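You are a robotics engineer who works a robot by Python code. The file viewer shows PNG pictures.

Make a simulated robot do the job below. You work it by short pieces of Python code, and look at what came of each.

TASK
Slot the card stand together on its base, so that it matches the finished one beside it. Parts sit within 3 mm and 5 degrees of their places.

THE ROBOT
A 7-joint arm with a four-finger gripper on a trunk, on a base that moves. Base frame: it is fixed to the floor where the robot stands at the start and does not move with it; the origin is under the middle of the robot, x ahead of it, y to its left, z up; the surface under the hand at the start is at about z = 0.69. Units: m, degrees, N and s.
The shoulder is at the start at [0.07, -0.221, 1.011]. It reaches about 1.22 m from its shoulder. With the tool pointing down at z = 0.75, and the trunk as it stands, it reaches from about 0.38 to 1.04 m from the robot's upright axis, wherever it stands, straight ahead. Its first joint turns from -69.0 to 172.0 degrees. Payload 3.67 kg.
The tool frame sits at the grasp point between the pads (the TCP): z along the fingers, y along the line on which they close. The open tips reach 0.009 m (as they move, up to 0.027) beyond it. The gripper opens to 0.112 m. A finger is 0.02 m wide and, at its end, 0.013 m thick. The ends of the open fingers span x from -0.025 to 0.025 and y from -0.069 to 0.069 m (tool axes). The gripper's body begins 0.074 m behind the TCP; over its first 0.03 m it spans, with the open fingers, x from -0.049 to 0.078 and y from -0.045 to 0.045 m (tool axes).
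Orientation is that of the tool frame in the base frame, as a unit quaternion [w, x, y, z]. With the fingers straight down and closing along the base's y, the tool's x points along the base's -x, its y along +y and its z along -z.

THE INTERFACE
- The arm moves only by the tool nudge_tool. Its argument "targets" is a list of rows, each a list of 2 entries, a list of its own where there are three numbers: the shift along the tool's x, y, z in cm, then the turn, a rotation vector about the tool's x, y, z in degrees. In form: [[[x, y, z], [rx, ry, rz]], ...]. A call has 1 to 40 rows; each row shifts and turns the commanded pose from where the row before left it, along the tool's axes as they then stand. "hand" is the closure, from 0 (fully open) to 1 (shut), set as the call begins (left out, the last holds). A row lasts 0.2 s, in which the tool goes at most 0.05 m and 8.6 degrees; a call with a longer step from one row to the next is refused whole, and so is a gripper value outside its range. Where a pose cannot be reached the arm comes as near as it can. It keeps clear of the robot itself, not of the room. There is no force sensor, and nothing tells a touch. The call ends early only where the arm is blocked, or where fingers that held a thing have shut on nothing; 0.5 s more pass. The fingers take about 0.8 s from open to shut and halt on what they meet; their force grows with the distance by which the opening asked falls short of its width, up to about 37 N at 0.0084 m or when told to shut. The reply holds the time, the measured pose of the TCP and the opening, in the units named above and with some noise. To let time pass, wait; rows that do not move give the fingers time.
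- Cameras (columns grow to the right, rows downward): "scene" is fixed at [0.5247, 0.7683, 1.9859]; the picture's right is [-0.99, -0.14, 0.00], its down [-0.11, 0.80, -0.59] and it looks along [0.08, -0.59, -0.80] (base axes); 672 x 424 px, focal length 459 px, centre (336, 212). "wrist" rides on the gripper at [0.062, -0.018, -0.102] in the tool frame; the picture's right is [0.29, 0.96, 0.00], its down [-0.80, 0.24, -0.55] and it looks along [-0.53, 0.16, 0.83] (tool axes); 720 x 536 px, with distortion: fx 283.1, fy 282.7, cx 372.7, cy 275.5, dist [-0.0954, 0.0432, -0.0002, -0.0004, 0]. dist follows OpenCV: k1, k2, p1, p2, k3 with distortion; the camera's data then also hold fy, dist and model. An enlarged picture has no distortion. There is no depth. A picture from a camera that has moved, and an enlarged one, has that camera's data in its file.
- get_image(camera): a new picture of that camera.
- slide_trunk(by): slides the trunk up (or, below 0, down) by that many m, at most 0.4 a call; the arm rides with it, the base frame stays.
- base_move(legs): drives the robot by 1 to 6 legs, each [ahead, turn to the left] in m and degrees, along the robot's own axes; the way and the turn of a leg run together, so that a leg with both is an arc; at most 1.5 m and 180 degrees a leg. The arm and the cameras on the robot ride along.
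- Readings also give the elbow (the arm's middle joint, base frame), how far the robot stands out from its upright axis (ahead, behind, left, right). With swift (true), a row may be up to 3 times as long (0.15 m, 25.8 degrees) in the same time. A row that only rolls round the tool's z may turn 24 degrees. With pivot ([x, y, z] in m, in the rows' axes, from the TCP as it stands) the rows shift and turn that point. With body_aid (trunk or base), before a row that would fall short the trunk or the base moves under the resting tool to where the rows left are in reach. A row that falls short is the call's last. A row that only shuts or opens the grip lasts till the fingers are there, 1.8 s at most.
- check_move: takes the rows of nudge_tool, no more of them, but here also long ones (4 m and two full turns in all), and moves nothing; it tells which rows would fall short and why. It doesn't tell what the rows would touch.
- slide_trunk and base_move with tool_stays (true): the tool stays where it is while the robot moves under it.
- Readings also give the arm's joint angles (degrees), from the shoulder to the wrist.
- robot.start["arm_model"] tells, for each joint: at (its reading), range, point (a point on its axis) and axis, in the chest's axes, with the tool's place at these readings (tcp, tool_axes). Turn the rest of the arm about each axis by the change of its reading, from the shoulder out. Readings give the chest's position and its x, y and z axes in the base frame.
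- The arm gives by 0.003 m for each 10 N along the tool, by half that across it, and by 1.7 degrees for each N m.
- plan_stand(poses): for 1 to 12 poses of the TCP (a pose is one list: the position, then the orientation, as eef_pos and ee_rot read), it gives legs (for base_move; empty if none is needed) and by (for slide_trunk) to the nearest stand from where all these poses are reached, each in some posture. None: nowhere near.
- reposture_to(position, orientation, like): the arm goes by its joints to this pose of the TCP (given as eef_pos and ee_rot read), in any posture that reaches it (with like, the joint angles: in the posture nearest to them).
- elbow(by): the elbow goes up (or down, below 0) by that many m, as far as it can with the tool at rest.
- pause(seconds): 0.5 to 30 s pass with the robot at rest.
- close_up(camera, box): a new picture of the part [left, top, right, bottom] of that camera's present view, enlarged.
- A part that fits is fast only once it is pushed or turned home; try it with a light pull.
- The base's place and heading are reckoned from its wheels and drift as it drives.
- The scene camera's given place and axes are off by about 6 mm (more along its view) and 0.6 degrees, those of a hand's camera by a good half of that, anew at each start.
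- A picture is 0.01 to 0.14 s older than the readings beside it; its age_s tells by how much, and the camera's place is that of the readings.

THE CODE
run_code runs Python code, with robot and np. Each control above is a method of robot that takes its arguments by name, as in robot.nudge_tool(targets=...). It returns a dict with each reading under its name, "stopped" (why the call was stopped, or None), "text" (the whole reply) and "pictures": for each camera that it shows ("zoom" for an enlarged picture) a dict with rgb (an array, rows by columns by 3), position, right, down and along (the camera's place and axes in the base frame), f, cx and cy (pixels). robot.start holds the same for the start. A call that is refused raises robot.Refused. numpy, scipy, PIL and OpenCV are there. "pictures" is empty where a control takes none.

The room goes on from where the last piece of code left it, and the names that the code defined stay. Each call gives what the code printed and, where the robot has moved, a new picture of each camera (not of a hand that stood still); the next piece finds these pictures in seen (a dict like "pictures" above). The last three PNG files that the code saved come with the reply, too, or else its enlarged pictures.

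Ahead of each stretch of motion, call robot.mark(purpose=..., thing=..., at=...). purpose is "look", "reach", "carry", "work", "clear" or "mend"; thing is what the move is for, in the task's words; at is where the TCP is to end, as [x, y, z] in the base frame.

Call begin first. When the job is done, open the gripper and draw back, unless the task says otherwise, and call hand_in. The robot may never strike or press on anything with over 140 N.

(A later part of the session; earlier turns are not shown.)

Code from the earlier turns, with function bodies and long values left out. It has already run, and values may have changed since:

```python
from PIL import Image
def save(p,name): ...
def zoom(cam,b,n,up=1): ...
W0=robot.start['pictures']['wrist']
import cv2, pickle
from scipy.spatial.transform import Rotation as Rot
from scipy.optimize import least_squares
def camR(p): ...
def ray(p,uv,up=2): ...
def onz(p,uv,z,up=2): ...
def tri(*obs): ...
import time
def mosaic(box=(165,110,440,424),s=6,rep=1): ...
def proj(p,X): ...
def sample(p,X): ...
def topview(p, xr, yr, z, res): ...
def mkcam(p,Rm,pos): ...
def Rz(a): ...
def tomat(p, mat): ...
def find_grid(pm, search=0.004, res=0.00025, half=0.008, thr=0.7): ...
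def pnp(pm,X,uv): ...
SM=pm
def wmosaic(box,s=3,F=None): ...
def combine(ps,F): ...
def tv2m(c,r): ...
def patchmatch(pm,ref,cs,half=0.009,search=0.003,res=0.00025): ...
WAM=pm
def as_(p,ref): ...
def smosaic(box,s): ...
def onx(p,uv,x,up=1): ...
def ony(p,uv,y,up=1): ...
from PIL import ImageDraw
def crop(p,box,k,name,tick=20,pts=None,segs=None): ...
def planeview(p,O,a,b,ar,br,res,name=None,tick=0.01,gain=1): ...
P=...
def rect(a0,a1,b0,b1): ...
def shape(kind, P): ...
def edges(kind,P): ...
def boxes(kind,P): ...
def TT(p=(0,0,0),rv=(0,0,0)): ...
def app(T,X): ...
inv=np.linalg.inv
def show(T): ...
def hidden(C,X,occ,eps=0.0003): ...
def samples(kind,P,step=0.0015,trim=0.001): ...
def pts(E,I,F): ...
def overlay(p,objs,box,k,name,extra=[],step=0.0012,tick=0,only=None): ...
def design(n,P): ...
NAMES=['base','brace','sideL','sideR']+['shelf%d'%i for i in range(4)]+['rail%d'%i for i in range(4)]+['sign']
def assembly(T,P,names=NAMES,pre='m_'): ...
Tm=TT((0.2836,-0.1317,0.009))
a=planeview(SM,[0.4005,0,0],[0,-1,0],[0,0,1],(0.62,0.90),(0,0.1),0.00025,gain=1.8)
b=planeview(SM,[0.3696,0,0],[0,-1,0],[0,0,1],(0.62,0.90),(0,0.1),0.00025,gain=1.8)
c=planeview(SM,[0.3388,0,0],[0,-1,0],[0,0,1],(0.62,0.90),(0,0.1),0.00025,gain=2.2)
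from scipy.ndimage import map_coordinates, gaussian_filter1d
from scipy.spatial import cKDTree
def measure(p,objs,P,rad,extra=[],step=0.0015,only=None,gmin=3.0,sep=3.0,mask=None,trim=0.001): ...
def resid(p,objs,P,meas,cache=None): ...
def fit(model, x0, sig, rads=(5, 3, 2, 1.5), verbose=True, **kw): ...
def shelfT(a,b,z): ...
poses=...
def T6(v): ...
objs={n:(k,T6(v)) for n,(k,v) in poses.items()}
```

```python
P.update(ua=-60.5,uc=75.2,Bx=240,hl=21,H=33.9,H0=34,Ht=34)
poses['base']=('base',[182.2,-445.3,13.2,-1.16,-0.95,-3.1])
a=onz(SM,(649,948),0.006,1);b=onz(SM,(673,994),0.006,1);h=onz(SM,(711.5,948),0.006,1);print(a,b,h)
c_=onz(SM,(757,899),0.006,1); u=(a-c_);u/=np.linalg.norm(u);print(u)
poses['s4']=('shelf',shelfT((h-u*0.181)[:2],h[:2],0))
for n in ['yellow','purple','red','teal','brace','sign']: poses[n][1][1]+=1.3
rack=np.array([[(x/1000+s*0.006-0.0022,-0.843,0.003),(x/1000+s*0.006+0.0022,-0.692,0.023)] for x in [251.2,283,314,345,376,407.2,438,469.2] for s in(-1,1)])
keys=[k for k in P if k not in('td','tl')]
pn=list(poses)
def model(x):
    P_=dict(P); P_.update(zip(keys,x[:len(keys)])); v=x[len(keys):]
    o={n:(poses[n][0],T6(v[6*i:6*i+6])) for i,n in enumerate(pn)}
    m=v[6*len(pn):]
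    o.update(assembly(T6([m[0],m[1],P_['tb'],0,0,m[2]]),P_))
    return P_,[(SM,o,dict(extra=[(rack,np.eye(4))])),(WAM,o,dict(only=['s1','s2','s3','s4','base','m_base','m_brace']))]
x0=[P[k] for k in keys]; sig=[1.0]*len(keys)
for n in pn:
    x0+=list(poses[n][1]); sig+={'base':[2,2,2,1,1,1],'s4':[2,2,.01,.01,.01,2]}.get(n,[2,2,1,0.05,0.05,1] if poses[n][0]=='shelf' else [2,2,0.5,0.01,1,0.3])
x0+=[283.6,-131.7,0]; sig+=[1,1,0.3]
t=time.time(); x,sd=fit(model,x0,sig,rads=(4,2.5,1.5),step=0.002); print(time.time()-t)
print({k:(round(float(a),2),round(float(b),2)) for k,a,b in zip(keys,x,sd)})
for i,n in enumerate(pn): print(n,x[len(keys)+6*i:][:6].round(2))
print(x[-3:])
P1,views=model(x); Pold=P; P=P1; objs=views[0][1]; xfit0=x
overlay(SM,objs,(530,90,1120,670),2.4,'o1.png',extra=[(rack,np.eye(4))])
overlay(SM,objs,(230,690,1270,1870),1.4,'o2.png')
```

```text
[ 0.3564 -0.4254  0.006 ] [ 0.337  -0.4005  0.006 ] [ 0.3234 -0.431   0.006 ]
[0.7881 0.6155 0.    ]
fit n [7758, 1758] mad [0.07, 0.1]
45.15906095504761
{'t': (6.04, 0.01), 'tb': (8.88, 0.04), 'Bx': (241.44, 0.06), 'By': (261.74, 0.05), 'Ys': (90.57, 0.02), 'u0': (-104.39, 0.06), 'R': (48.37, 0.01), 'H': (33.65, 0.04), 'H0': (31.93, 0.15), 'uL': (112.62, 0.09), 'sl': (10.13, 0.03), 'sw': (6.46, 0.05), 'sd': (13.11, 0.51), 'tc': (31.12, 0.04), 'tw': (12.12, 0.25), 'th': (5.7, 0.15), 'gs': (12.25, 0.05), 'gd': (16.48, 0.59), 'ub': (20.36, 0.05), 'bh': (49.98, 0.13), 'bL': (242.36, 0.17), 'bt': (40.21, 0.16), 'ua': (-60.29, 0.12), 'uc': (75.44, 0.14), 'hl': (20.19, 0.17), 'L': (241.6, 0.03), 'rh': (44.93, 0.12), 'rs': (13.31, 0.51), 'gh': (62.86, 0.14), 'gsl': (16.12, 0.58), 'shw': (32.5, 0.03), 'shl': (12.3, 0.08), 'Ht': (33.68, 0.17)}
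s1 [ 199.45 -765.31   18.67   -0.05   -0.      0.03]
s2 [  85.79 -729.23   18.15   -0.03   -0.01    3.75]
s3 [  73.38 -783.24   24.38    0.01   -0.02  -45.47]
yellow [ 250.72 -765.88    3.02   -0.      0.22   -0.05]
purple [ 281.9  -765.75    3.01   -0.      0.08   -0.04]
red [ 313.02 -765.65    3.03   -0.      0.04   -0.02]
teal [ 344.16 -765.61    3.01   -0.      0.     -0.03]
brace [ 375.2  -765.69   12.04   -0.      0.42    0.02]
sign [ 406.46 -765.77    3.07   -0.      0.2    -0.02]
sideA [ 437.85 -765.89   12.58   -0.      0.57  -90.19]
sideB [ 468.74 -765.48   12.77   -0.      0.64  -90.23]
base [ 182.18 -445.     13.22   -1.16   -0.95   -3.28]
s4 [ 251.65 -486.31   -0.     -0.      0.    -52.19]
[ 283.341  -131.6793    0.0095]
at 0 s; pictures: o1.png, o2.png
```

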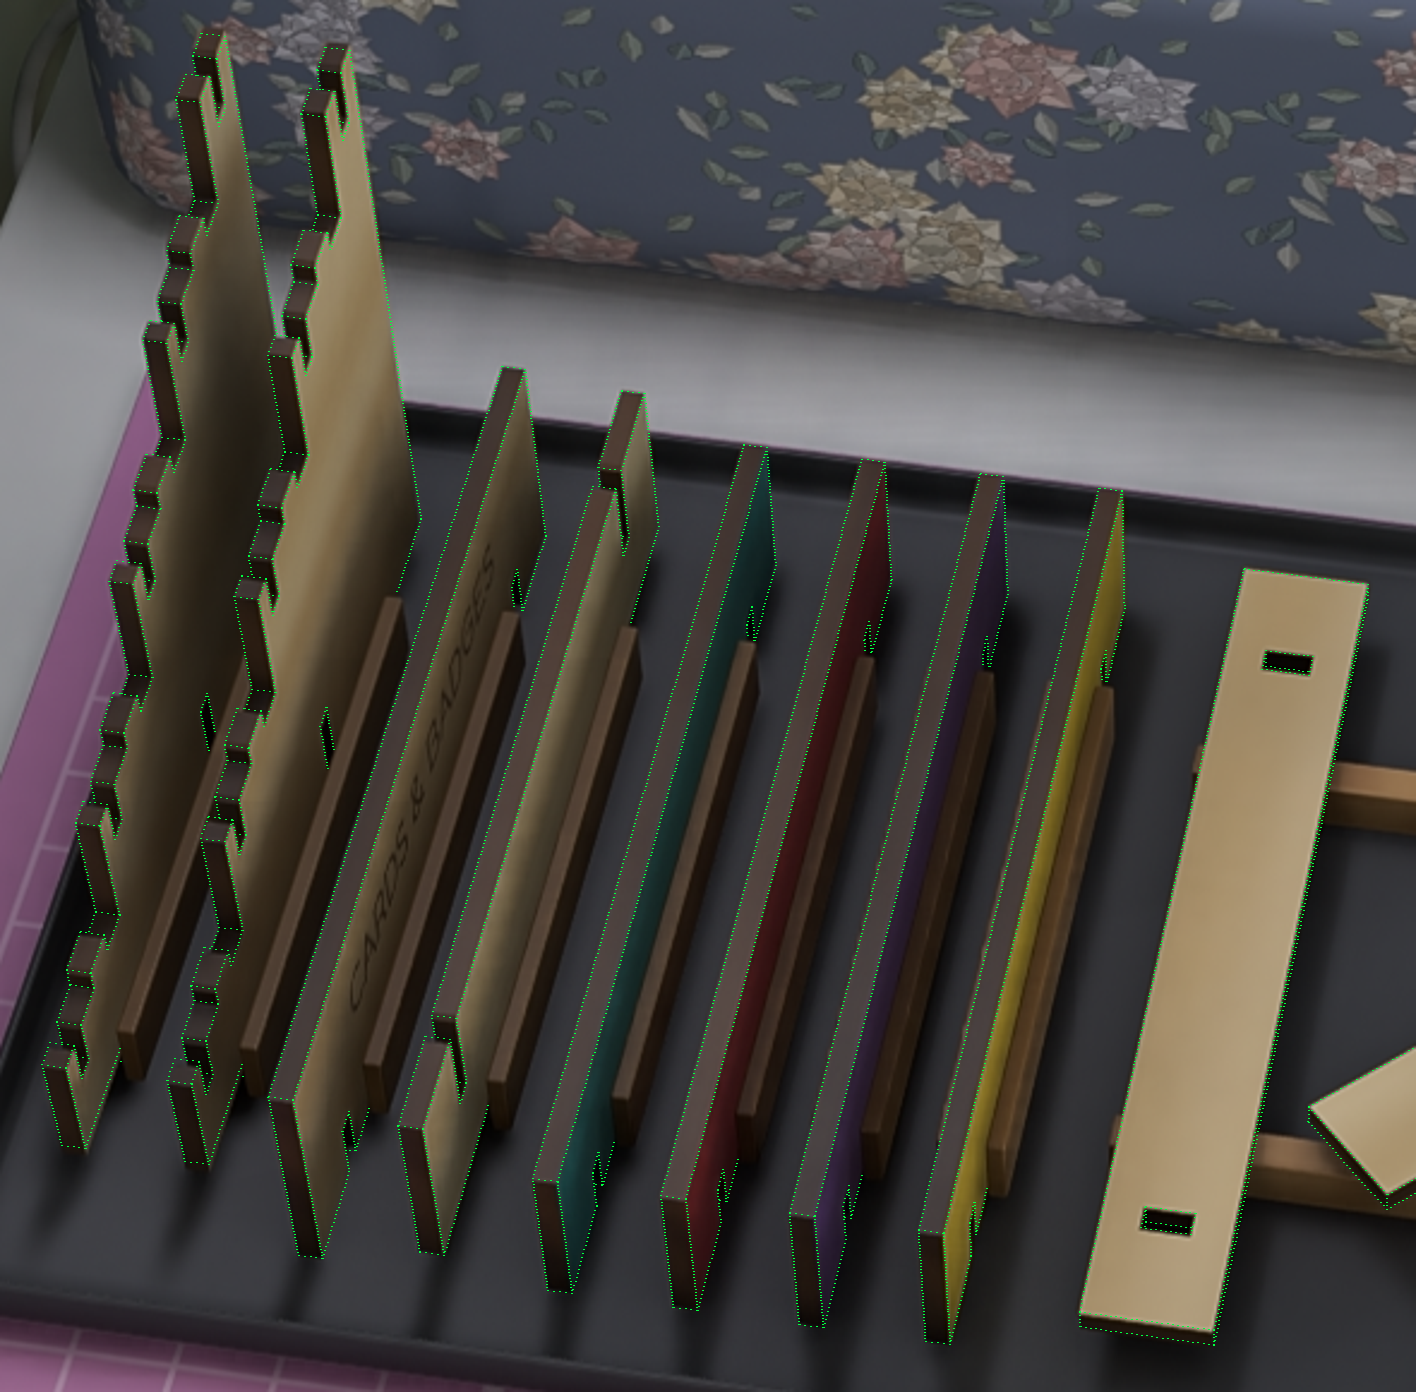

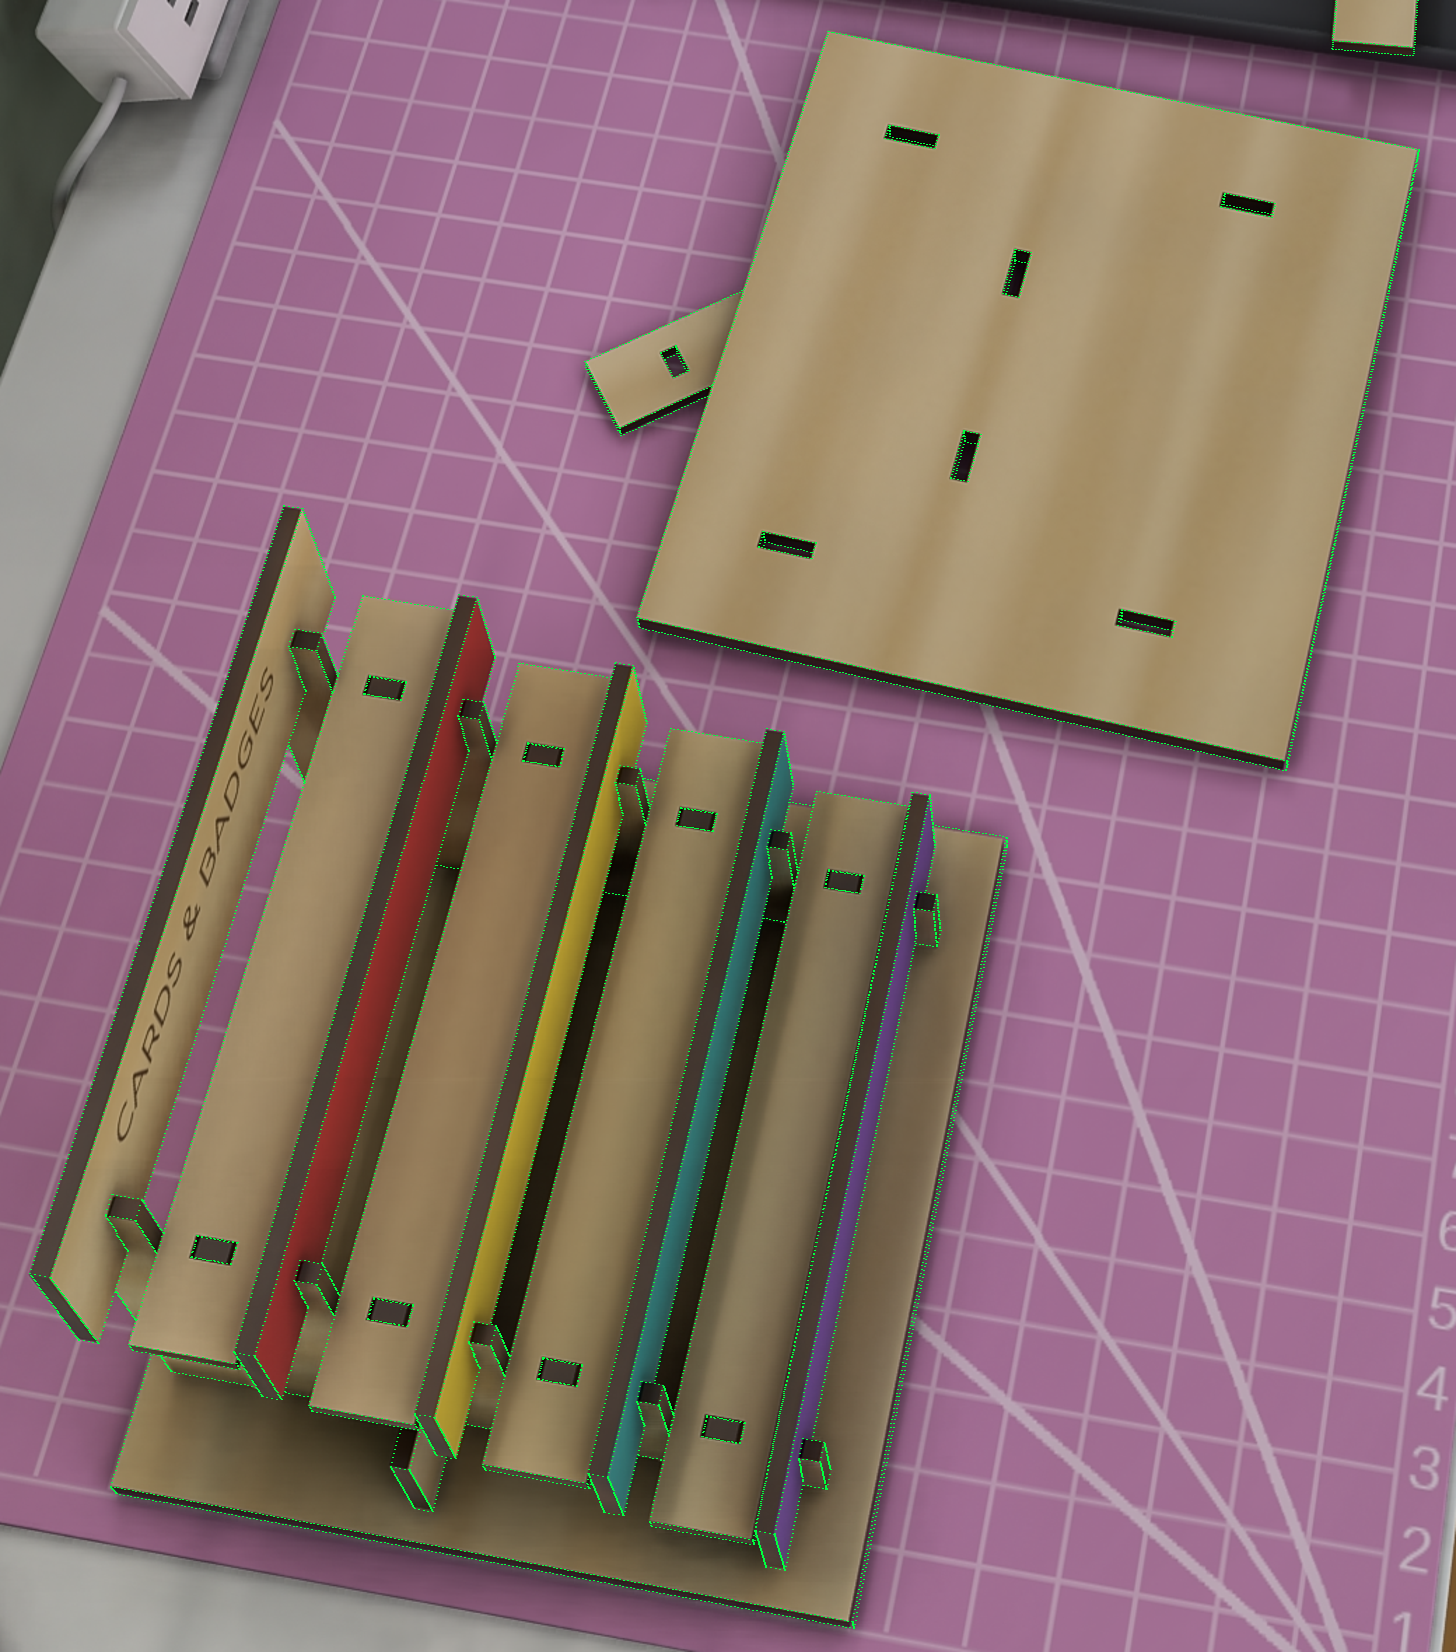

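```python
ks=1/1.0063; G=0.0254*ks
SM=mkcam(SM,camR(SM),SM['position']*ks); WAM=mkcam(WAM,camR(WAM),WAM['position']*ks); rack=rack*ks
P={k:v*ks for k,v in P.items()}
P.update(t=6,tb=9,Bx=240,By=260,Ys=90,R=48,L=240,bL=240,ua=-60,uc=75,ub=20,bt=40,u0=-104,uL=112,sl=10,tc=31,gs=12,td=8.5,tl=19)
for i,n in enumerate(pn):
    v=xfit0[len(keys)+6*i:][:6].copy(); v[:3]*=ks; poses[n]=(poses[n][0],v)
Tm=TT((0.28334*ks,-0.13168*ks,0.009))
def Tof(r):
    q=r['ee_rot']; T=np.eye(4); T[:3,:3]=Rot.from_quat([q[1],q[2],q[3],q[0]]).as_matrix(); T[:3,3]=r['eef_pos']; return T
def Tcam(p): T=np.eye(4); T[:3,:3]=camR(p); T[:3,3]=p['position']; return T
def setcam(p,T): return mkcam(p,T[:3,:3],T[:3,3])
HE0=inv(Tof(robot.start))@Tcam(W0); print(HE0, robot.start['ee_rot'])
def wmos(box=(0,0,720,400),s=2.5,F=None):
    x0,y0,x1,y1=box; bw,bh=720/s,536/s
    nx=max(1,int(np.ceil((x1-x0-bw)/(bw*0.9)))+1); ny=max(1,int(np.ceil((y1-y0-bh)/(bh*0.9)))+1); ps=[]
    for xa in np.linspace(x0,max(x0,x1-bw),nx):
        for ya in np.linspace(y0,max(y0,y1-bh),ny):
            xa_=float(np.clip(xa,0,720-bw)); ya_=float(np.clip(ya,0,536-bh))
            ps.append(robot.close_up(camera='wrist',box=[xa_,ya_,min(720,xa_+bw),min(536,ya_+bh)])['pictures']['zoom'])
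    return combine(ps,F or 283.1*s)
WB=wmos(); print(WB['rgb'].shape)
wt=setcam(WB,HE0)
def padlines(w,zt):
    X=[]
    for s in(-1,1):
        for x0,x1 in((-0.025,-0.005),(0.005,0.025)):
            c=np.array([(x0,s*w/2,zt-0.035),(x0,s*w/2,zt),(x1,s*w/2,zt),(x1,s*w/2,zt-0.035)])
            for a,b in zip(c,c[1:]): X.append(np.linspace(a,b,100))
    return np.vstack(X)
crop(wt,(0,0,WB['rgb'].shape[1],WB['rgb'].shape[0]),1,'o1.png',100,[('red',proj(wt,padlines(0.1119,0.009)))])
```

```text
[[ 0.2896 -0.7964 -0.531   0.0617]
 [ 0.9571  0.2415  0.1599 -0.0187]
 [ 0.0009 -0.5545  0.8322 -0.1027]
 [ 0.      0.      0.      1.    ]] [0.0, 0.001, 1.0, 0.0]
(1058, 1876, 3)
at 0 s; pictures: o1.png
```

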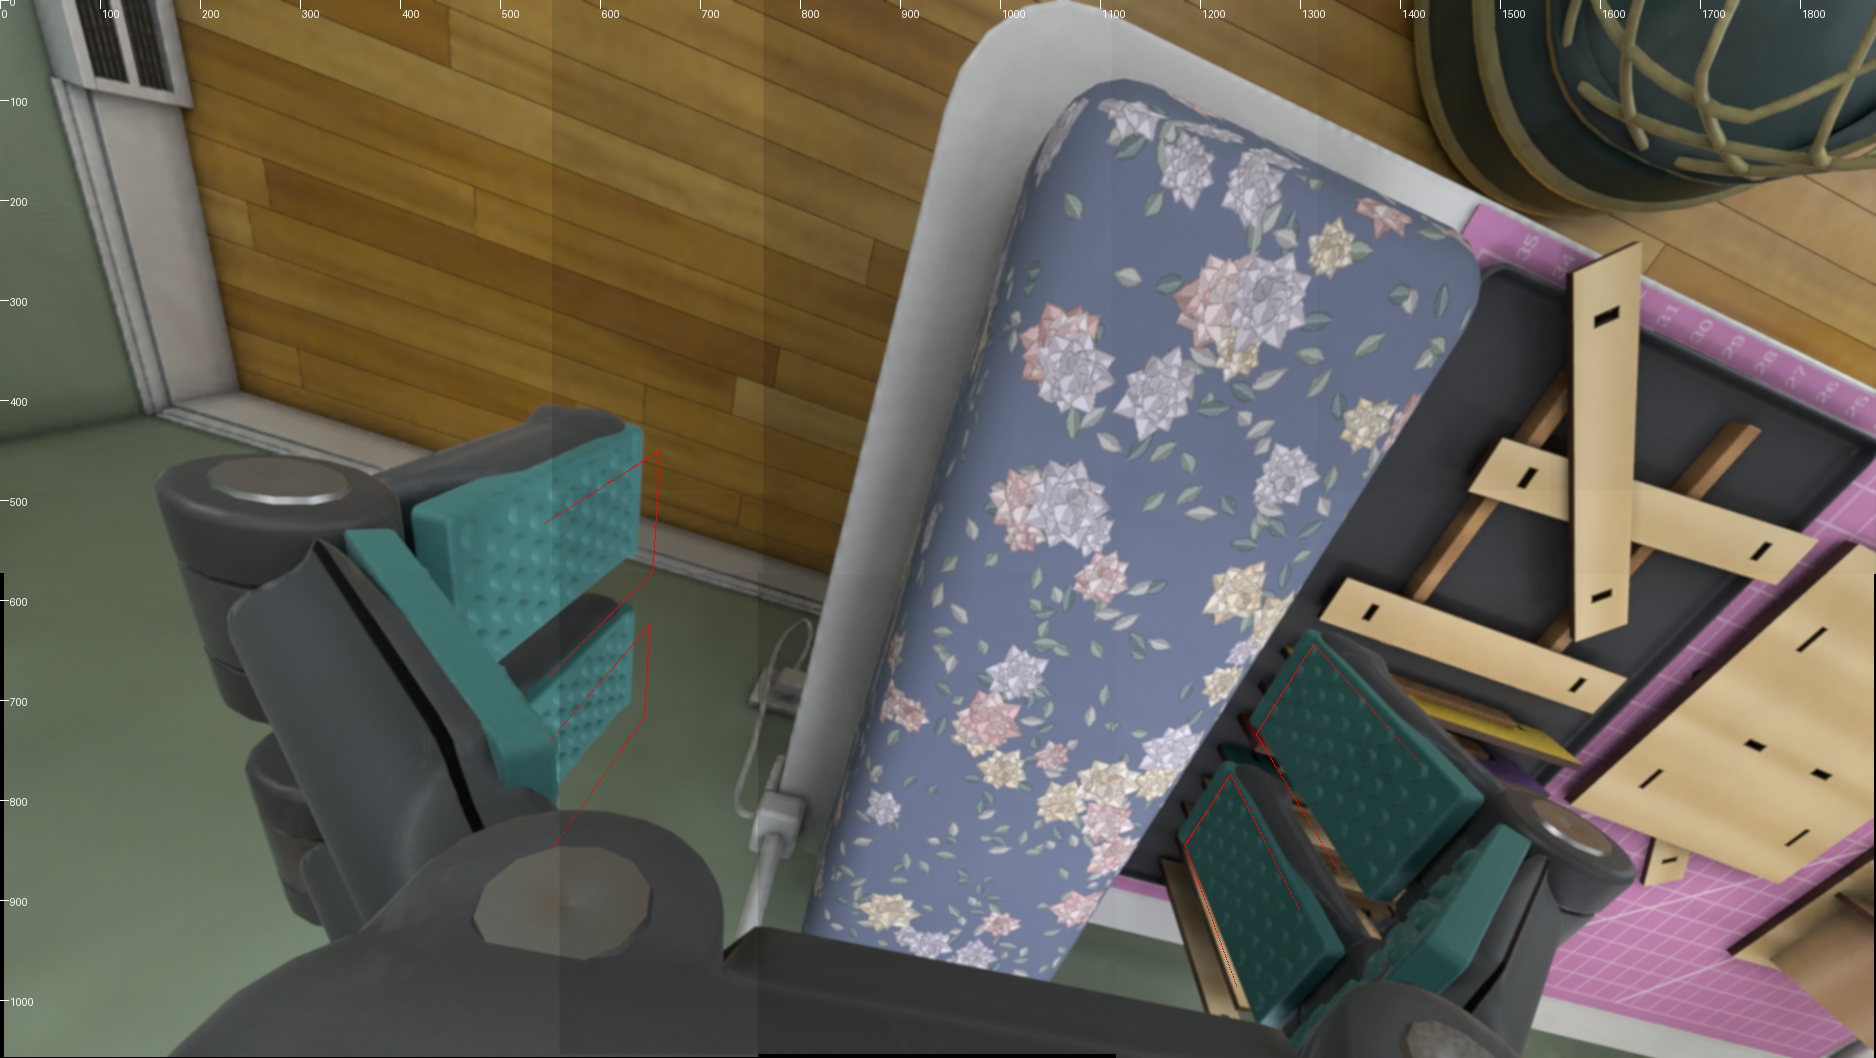

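```python
from scipy.spatial.transform import Slerp
MB=TT((0.4775,0.514,0.6915),(0,0,-1.7))   # mat -> base, first guess
DOWN=np.diag([-1.,1,-1])
def toolT(p,yaw,rv=(0,0,0)):
    T=np.eye(4); T[:3,:3]=Rot.from_rotvec(rv,degrees=True).as_matrix()@Rz(yaw)@DOWN; T[:3,3]=p; return T
class St: pass
st=St(); st.cmd=Tof(robot.start); st.r=robot.start; st.log=[]
def pathposes(Ts,v=0.04,w=7.5,blend=0.03,ease=(True,True),vend=None):
    # Ts in base frame, starting with present; smooth corners; returns list of poses
    Ps=np.array([T[:3,3] for T in Ts]); Rs=Rot.from_matrix([T[:3,:3] for T in Ts])
    d=np.linalg.norm(np.diff(Ps,axis=0),axis=1); a=np.degrees((Rs[:-1].inv()*Rs[1:]).magnitude())
    vv=np.broadcast_to(v,d.shape)
    c=np.r_[0,np.cumsum(np.maximum(np.maximum(d/vv,a/w),1e-6))]; tot=c[-1]
    dt=0.02; s=np.arange(0,tot+dt,dt); s[-1]=tot; s=np.minimum(s,tot)
    Pd=np.c_[[np.interp(s,c,Ps[:,k]) for k in range(3)]].T; Q=Slerp(c,Rs)(s).as_quat()
    for i in range(1,len(Q)):
        if Q[i]@Q[i-1]<0: Q[i]=-Q[i]
    k=max(1,int(blend/dt))
    def sm(A):
        A=np.vstack([np.repeat(A[:1],k-1,0),A,np.repeat(A[-1:],k-1,0)]); return np.c_[[np.convolve(A[:,j],np.ones(k)/k,'valid') for j in range(A.shape[1])]].T
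    Pd=sm(Pd);Q=sm(Q); n=max(1,int(np.ceil((len(Pd)-1)*dt-1e-6))); out=[]
    for i in np.linspace(0,len(Pd)-1,n+1)[1:]:
        i=int(round(i)); T=np.eye(4); T[:3,:3]=Rot.from_quat(Q[i]).as_matrix(); T[:3,3]=Pd[i]; out.append(T)
    return out
def rows_of(T0,Ts):
    rows=[]
    for T in Ts:
        D=inv(T0)@T; rows.append([[float(x) for x in D[:3,3]*100],[float(x) for x in Rot.from_matrix(D[:3,:3]).as_rotvec(degrees=True)]]); T0=T
    return rows
def go(Tms,hand=None,v=0.04,w=7.5,blend=2.0,check=False,base=False):
    Ts=pathposes([st.cmd]+[T if base else MB@T for T in Tms],v,w,blend); rows=rows_of(st.cmd,Ts)
    if check: print(len(rows),robot.check_move(targets=rows)['text']); return Ts
    return send(rows,Ts[-1],hand)
def send(rows,Tend,hand=None):
    kw={} if hand is None else dict(hand=float(hand))
    r=robot.nudge_tool(targets=rows,**kw); st.cmd=Tend; st.r=r; st.log.append((Tend,Tof(r),r['grip_width'],r['joint angles']))
    print('rows',len(rows),'t',r['t'],'stopped',r['stopped'],'grip',r['grip_width'],'| meas-cmd(base)',show(np.block([[Tof(r)[:3,:3]@Tend[:3,:3].T,(Tof(r)[:3,3]-Tend[:3,3])[:,None]],[np.zeros((1,3)),1]])),'q',r['joint angles'],'elbow',r['elbow'])
    return r
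def hand_for(wd): return 1-wd/0.112
T1=toolT((0.24,-0.80,0.30),18); T2=toolT((0.335,-0.45,0.16),36); T3=toolT((0.35,-0.406,0.07),37.8)
go([T1,T2,T3],check=True)
robot.mark(purpose='reach',thing='shelf under the base',at=[float(x) for x in app(MB,[0.35,-0.406,0.028])])
r=go([T1],hand=hand_for(0.041)); print(r['text'])
V={}
def snapw(name,box=(0,0,720,400),s=2.5):
    p=wmos(box,s); p['tool']=Tcam(p)@inv(HE0); p['eef']=Tof(st.r); p['grip']=st.r['grip_width']; p['cmd']=st.cmd.copy(); V[name]=p; return p
p=snapw('w1'); save(p,'w1.png'); print(show(inv(p['eef'])@p['tool']))
```

```text
24 every row is in reach
rows 12 t 2.9 stopped None grip 0.0405 | meas-cmd(base) p(mm)=[-1.66 -0.83 -3.2 ] rpy=[-0.16  0.32  0.02] q [157.4, -3.1, -10.9, 106.5, 8.7, -52.3, -30.7] elbow [0.304, -0.2002, 1.4789]
t: 2.9
eef_pos: [0.692, -0.2936, 0.9883]
ee_rot: [-0.003, -0.142, 0.99, -0.001]
grip_width: 0.0405
joint angles: [157.4, -3.1, -10.9, 106.5, 8.7, -52.3, -30.7]
elbow: [0.304, -0.2002, 1.4789]
joints allow a turn about the tool's z of: [50.0, -200.0]
trunk travel left (down, up): [-0.459, 0.381]
robot x, y, heading: [0.0025, -0.0035, 0.0]
stands out: [0.756, 0.28, 0.3, 0.353]
chest position: [0.0009, 0.0007, 1.0102]
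chest axes: [[1.0, -0.0001, -0.0003], [0.0001, 1.0, 0.0003], [0.0003, -0.0003, 1.0]]
p(mm)=[-0.41 -2.65  0.34] rpy=[-0.11 -0.02  0.04]
at 3 s; pictures: scene, wrist, w1.png
```

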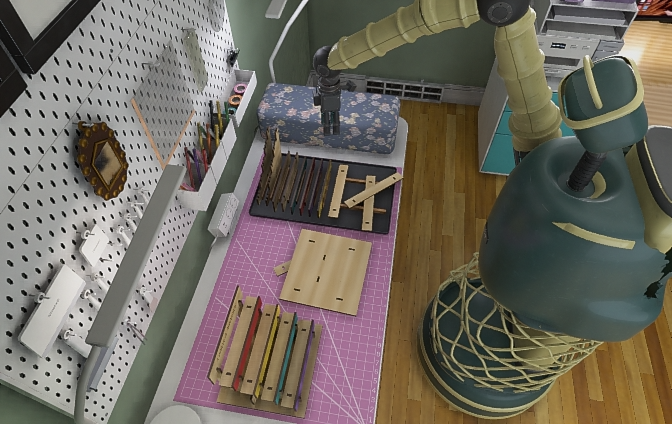

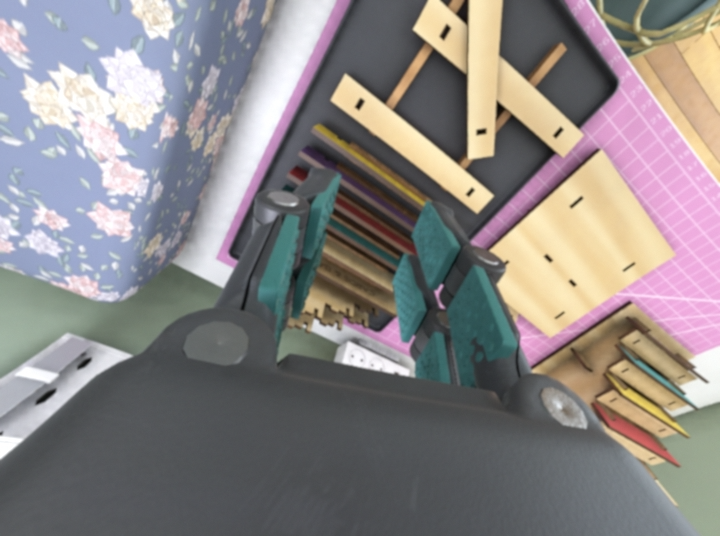

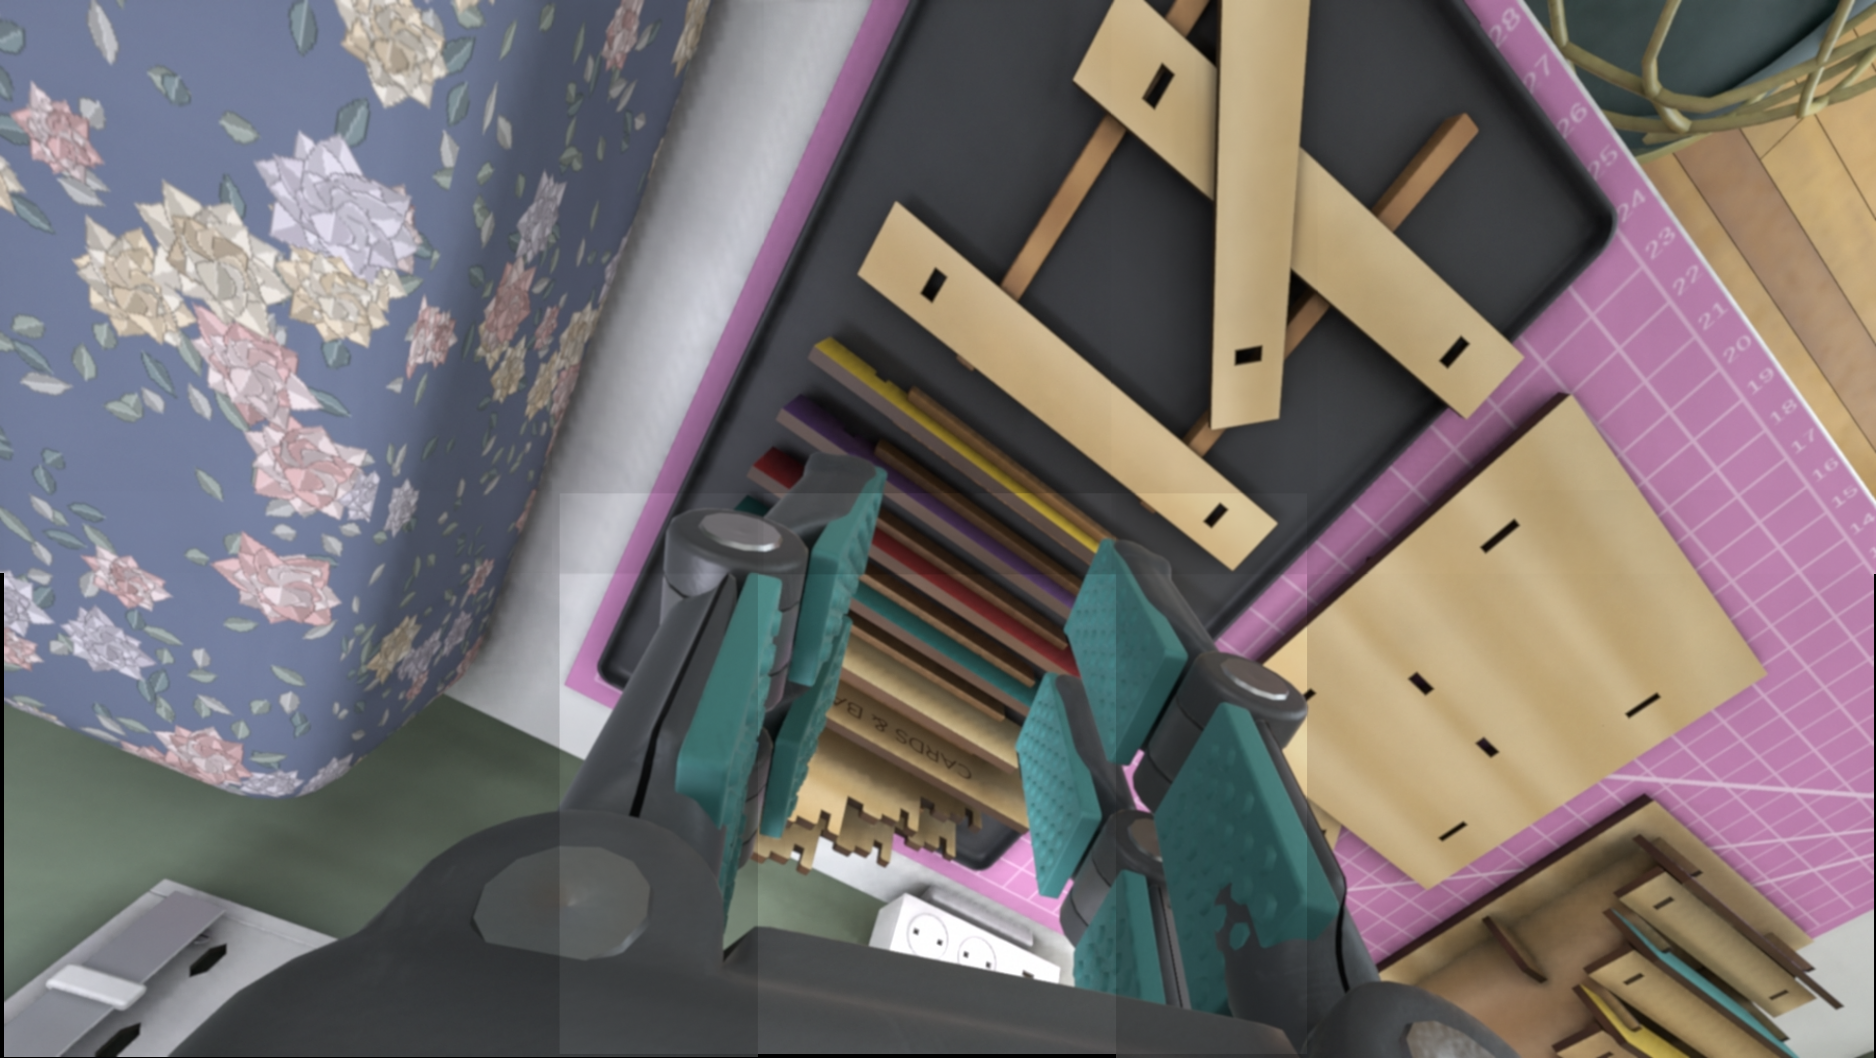

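```python
def combine(ps,F):
    lo=np.min([[-p['cx']/p['f'],-p['cy']/p['f']] for p in ps],0); hi=np.max([[(p['rgb'].shape[1]-p['cx'])/p['f'],(p['rgb'].shape[0]-p['cy'])/p['f']] for p in ps],0)
    CX,CY=-lo*F; Wd,Hd=((hi-lo)*F).astype(int)
    acc=np.zeros((Hd,Wd,3),np.float32); wt=np.zeros((Hd,Wd),np.float32)
    for p in ps:
        k_=F/p['f']; h,w=p['rgb'].shape[:2]
        fe=lambda n:np.minimum(np.arange(n)+0.5,n-0.5-np.arange(n)).astype(np.float32)/n
        Wt=(fe(h)[:,None]*fe(w)[None,:]*float(p['f']/F)**4).astype(np.float32)
        M=np.array([[k_,0,CX-0.5-k_*(p['cx']-0.5)],[0,k_,CY-0.5-k_*(p['cy']-0.5)]])
        ww=cv2.warpAffine(Wt,M,(Wd,Hd),flags=cv2.INTER_LINEAR)
        acc+=ww[...,None]*cv2.warpAffine(p['rgb'].astype(np.float32),M,(Wd,Hd),flags=cv2.INTER_LINEAR,borderMode=cv2.BORDER_REPLICATE); wt+=ww
    q=dict(p); q.update(rgb=np.clip(acc/np.maximum(wt,1e-12)[...,None]+0.5*(wt>0)[...,None],0,255).astype(np.uint8),f=F,cx=CX,cy=CY)
    q['spread']=np.ptp([p['position'] for p in ps],axis=0)
    for k in ('position','right','down','along'): q[k]=np.median([p[k] for p in ps],0)
    return q
def toolnow():
    return Tcam(robot.get_image(camera='wrist')['pictures']['wrist'])@inv(HE0)
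def dshow(A,B): return show(np.block([[A[:3,:3]@B[:3,:3].T,(A[:3,3]-B[:3,3])[:,None]],[np.zeros((1,3)),1]]))
print(dshow(toolnow(),st.cmd), dshow(V['w1']['tool'],st.cmd))
p=snapw('w1'); print(p['spread'])
HE=HE0.copy()
def curobjs():
    o={n:(k,T6(v)) for n,(k,v) in poses.items()}; o.update(assembly(Tm,P)); return o
def locate(p,search=0.009):
    pm=setcam(p,inv(MB)@p['tool']@HE)
    for it in range(3):
        X,uv=find_grid(pm,search=search if it==0 else 0.002,half=0.006,thr=0.6)
        pm,e=pnp(pm,X,uv)
    print('grid',len(X),np.median(abs(e),0).round(2))
    p['grid']=(X,uv); p['Tm']=Tcam(pm); return pm
pm=locate(p,0.006)
print(show(p['tool']@HE@inv(p['Tm'])))
overlay(pm,curobjs(),None,1,'o1.png')
r=go([T2]); time.sleep(1.5)
p=snapw('w2'); print(p['spread'],dshow(p['tool'],st.cmd)); pm=locate(p,0.006); print(show(p['tool']@HE@inv(p['Tm'])))
overlay(pm,curobjs(),None,1,'o2.png')
```

```text
p(mm)=[-0.52 -3.26 -3.54] rpy=[-0.05  0.33 -0.01] p(mm)=[-0.52 -3.26 -3.54] rpy=[-0.05  0.33 -0.01]
[0. 0. 0.]
grid 32 [1.06 0.8 ]
p(mm)=[470.6  517.14 695.16] rpy=[ 0.28  1.69 -0.44]
rows 12 t 5.8 stopped None grip 0.0405 | meas-cmd(base) p(mm)=[-1.    0.34  1.3 ] rpy=[0.11 0.03 0.03] q [137.6, -13.8, 15.7, 86.2, -0.9, -49.5, -12.9] elbow [0.4339, -0.0889, 1.3577]
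[0. 0. 0.] p(mm)=[-0.83 -1.35 -0.35] rpy=[ 0.15  0.11 -0.09]
grid 46 [1.85 1.19]
p(mm)=[476.56 512.67 696.07] rpy=[-0.37  0.99 -1.08]
at 6 s; pictures: scene, wrist, o1.png, o2.png
```

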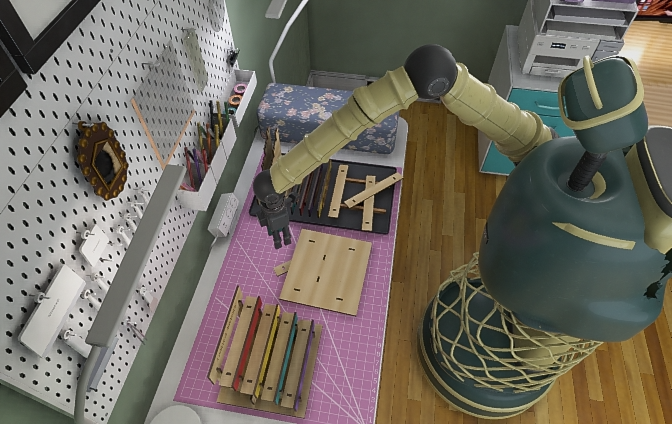

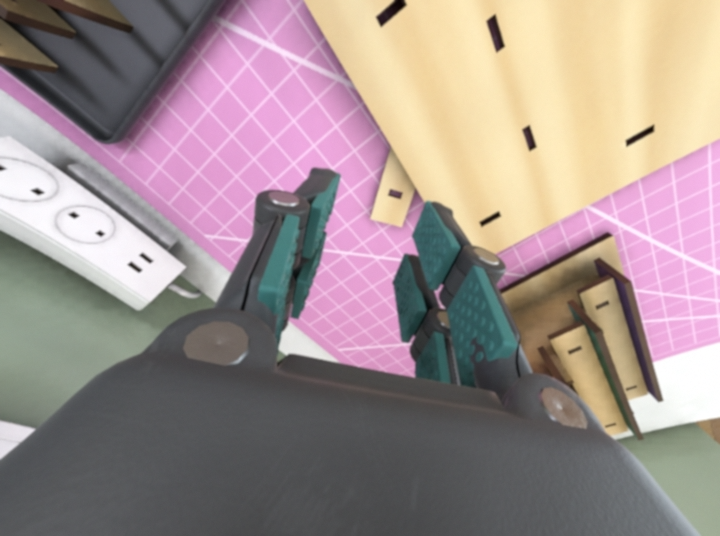

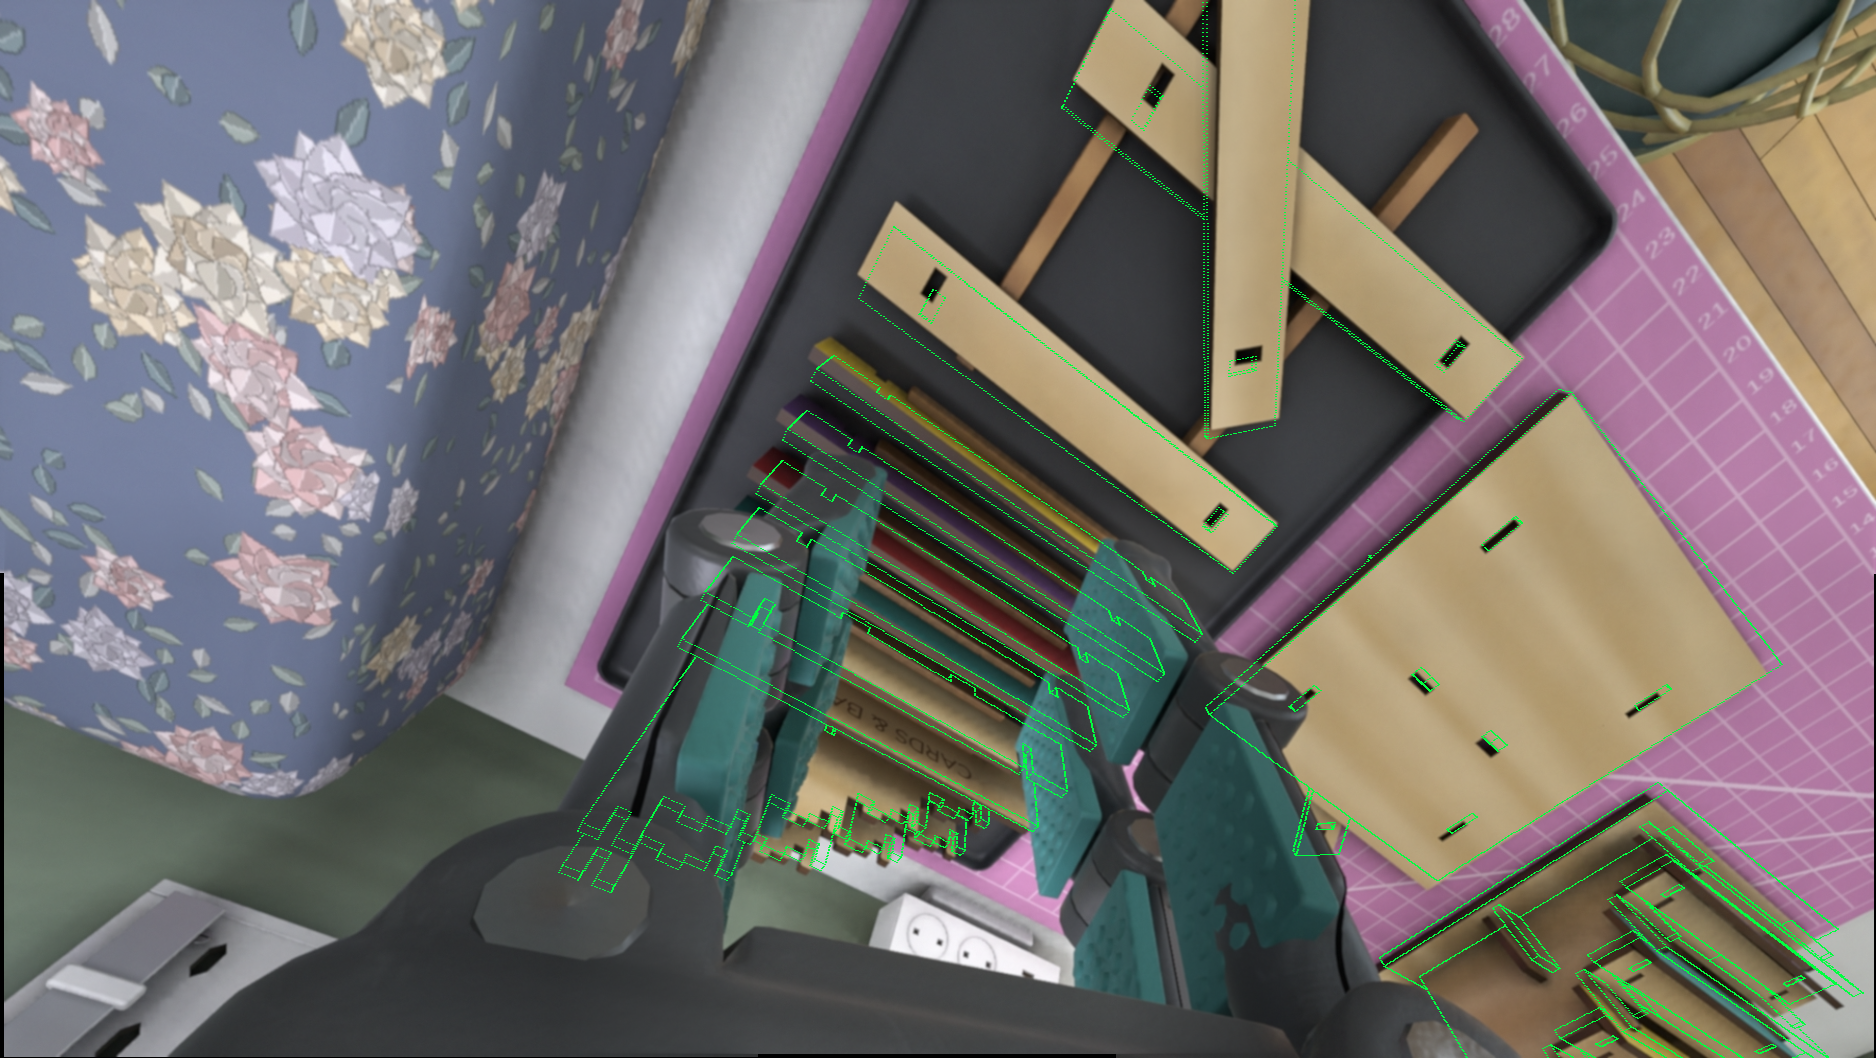

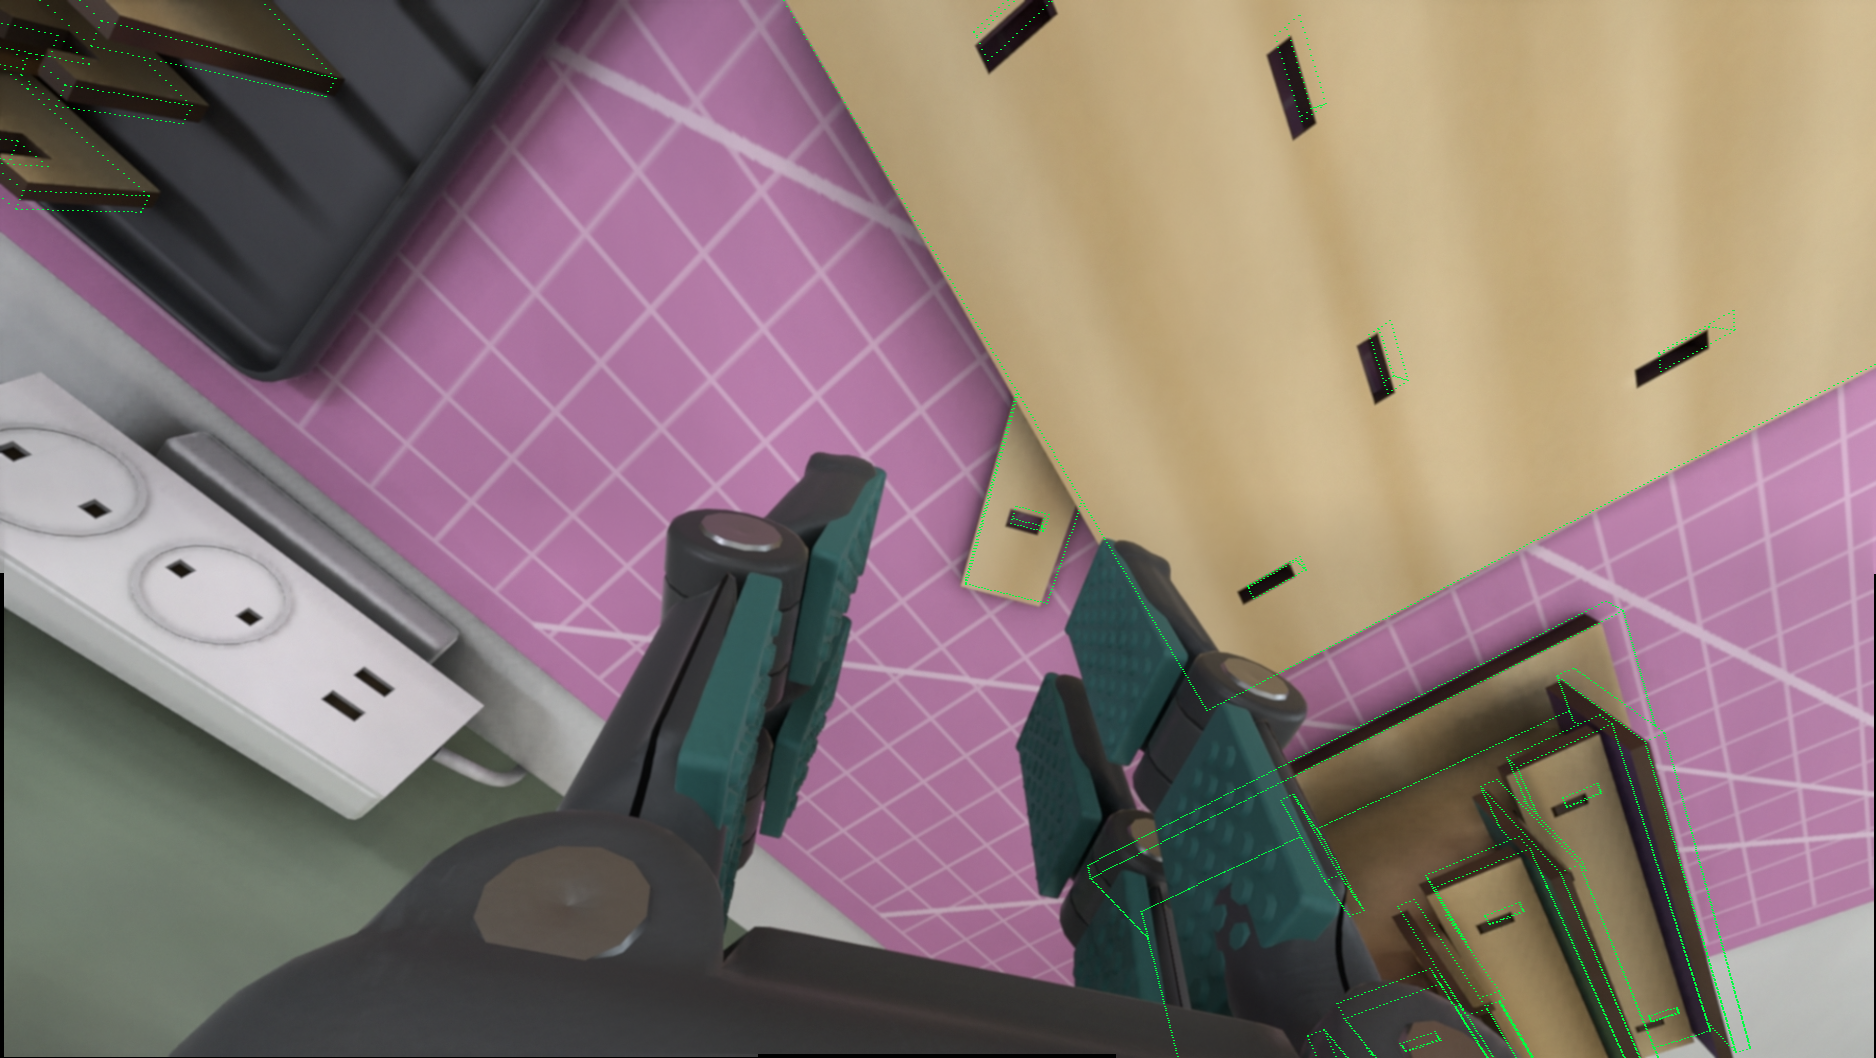

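```python
p=V['w2']; pm=setcam(p,inv(MB)@p['tool']@HE)
planeview(pm,[0,0,0],[0,-1,0],[1,0,0],(0,0.7),(0,0.55),0.0005,'o1.png',tick=G)
X,uv=p['grid']; pm2=setcam(p,p['Tm']); print(np.c_[X/G,proj(pm2,X)-uv].round(1)); print(G,p['f'],p['cx'],p['cy'],p.keys())
```

```text
[[  4.   -1.    0.    1.9  -1.1]
 [  4.   -5.    0.    1.    0.1]
 [  4.   -9.    0.    0.2   0.4]
 [  4.  -11.    0.   -0.6   0.2]
 [  5.   -1.    0.   -0.2  -0.7]
 [  5.   -2.    0.   -2.8   0.4]
 [  5.   -4.    0.    2.6  -1.2]
 [  5.   -6.    0.   -0.2   0.3]
 [  5.   -7.    0.    1.1  -0. ]
 [  5.   -9.    0.   -2.2   1.6]
 [  5.  -10.    0.   -1.4   0.6]
 [  6.   -1.    0.    2.3  -2. ]
 [  6.   -2.    0.    2.6  -2. ]
 [  6.   -7.    0.   -0.2   0.4]
 [  6.   -9.    0.   -1.5   1.2]
 [  6.  -11.    0.   -4.6   2.6]
 [  8.  -11.    0.   -3.8   2.6]
 [ 13.  -19.    0.    3.4  -3.1]
 [ 13.  -20.    0.    0.9  -4.5]
 [ 13.  -21.    0.   -1.6  -5.7]
 [ 13.  -22.    0.   -3.1  -6.9]
 [ 14.  -20.    0.    1.6  -3.2]
 [ 14.  -21.    0.   -0.7  -4.1]
 [ 14.  -22.    0.   -2.2  -3.7]
 [ 14.  -23.    0.   -5.   -4.9]
 [ 15.  -20.    0.    1.5  -1.3]
 [ 15.  -21.    0.   -0.7  -1.8]
 [ 15.  -22.    0.   -1.9  -1.1]
 [ 15.  -23.    0.   -4.4  -1.6]
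 [ 16.  -20.    0.    2.7  -0.6]
 [ 16.  -21.    0.    0.8  -0.9]
 [ 16.  -22.    0.   -0.2   0. ]
 [ 16.  -23.    0.   -2.5  -0.3]
 [ 17.  -21.    0.    1.3   0.7]
 [ 17.  -22.    0.    0.5   1.7]
 [ 17.  -23.    0.   -1.5   1.8]
 [ 18.   -9.    0.   -1.8   1. ]
 [ 18.  -20.    0.    4.4   0.8]
 [ 18.  -21.    0.    2.9   0.9]
 [ 18.  -22.    0.    2.4   2.2]
 [ 18.  -23.    0.    0.5   2.5]
 [ 19.   -9.    0.   -0.6   0.4]
 [ 19.  -20.    0.    5.9   0.9]
 [ 19.  -21.    0.    4.5   1.1]
 [ 19.  -22.    0.    4.1   2.4]
 [ 19.  -23.    0.    2.6   2.8]]
0.025240981814568218 707.75 966.9932584269663 727.8257541647906 dict_keys(['position', 'right', 'down', 'along', 'f', 'cx', 'cy', 'age_s', 'rgb', 'spread', 'tool', 'eef', 'grip', 'cmd', 'grid', 'Tm'])
at 6 s; pictures: o1.png
```

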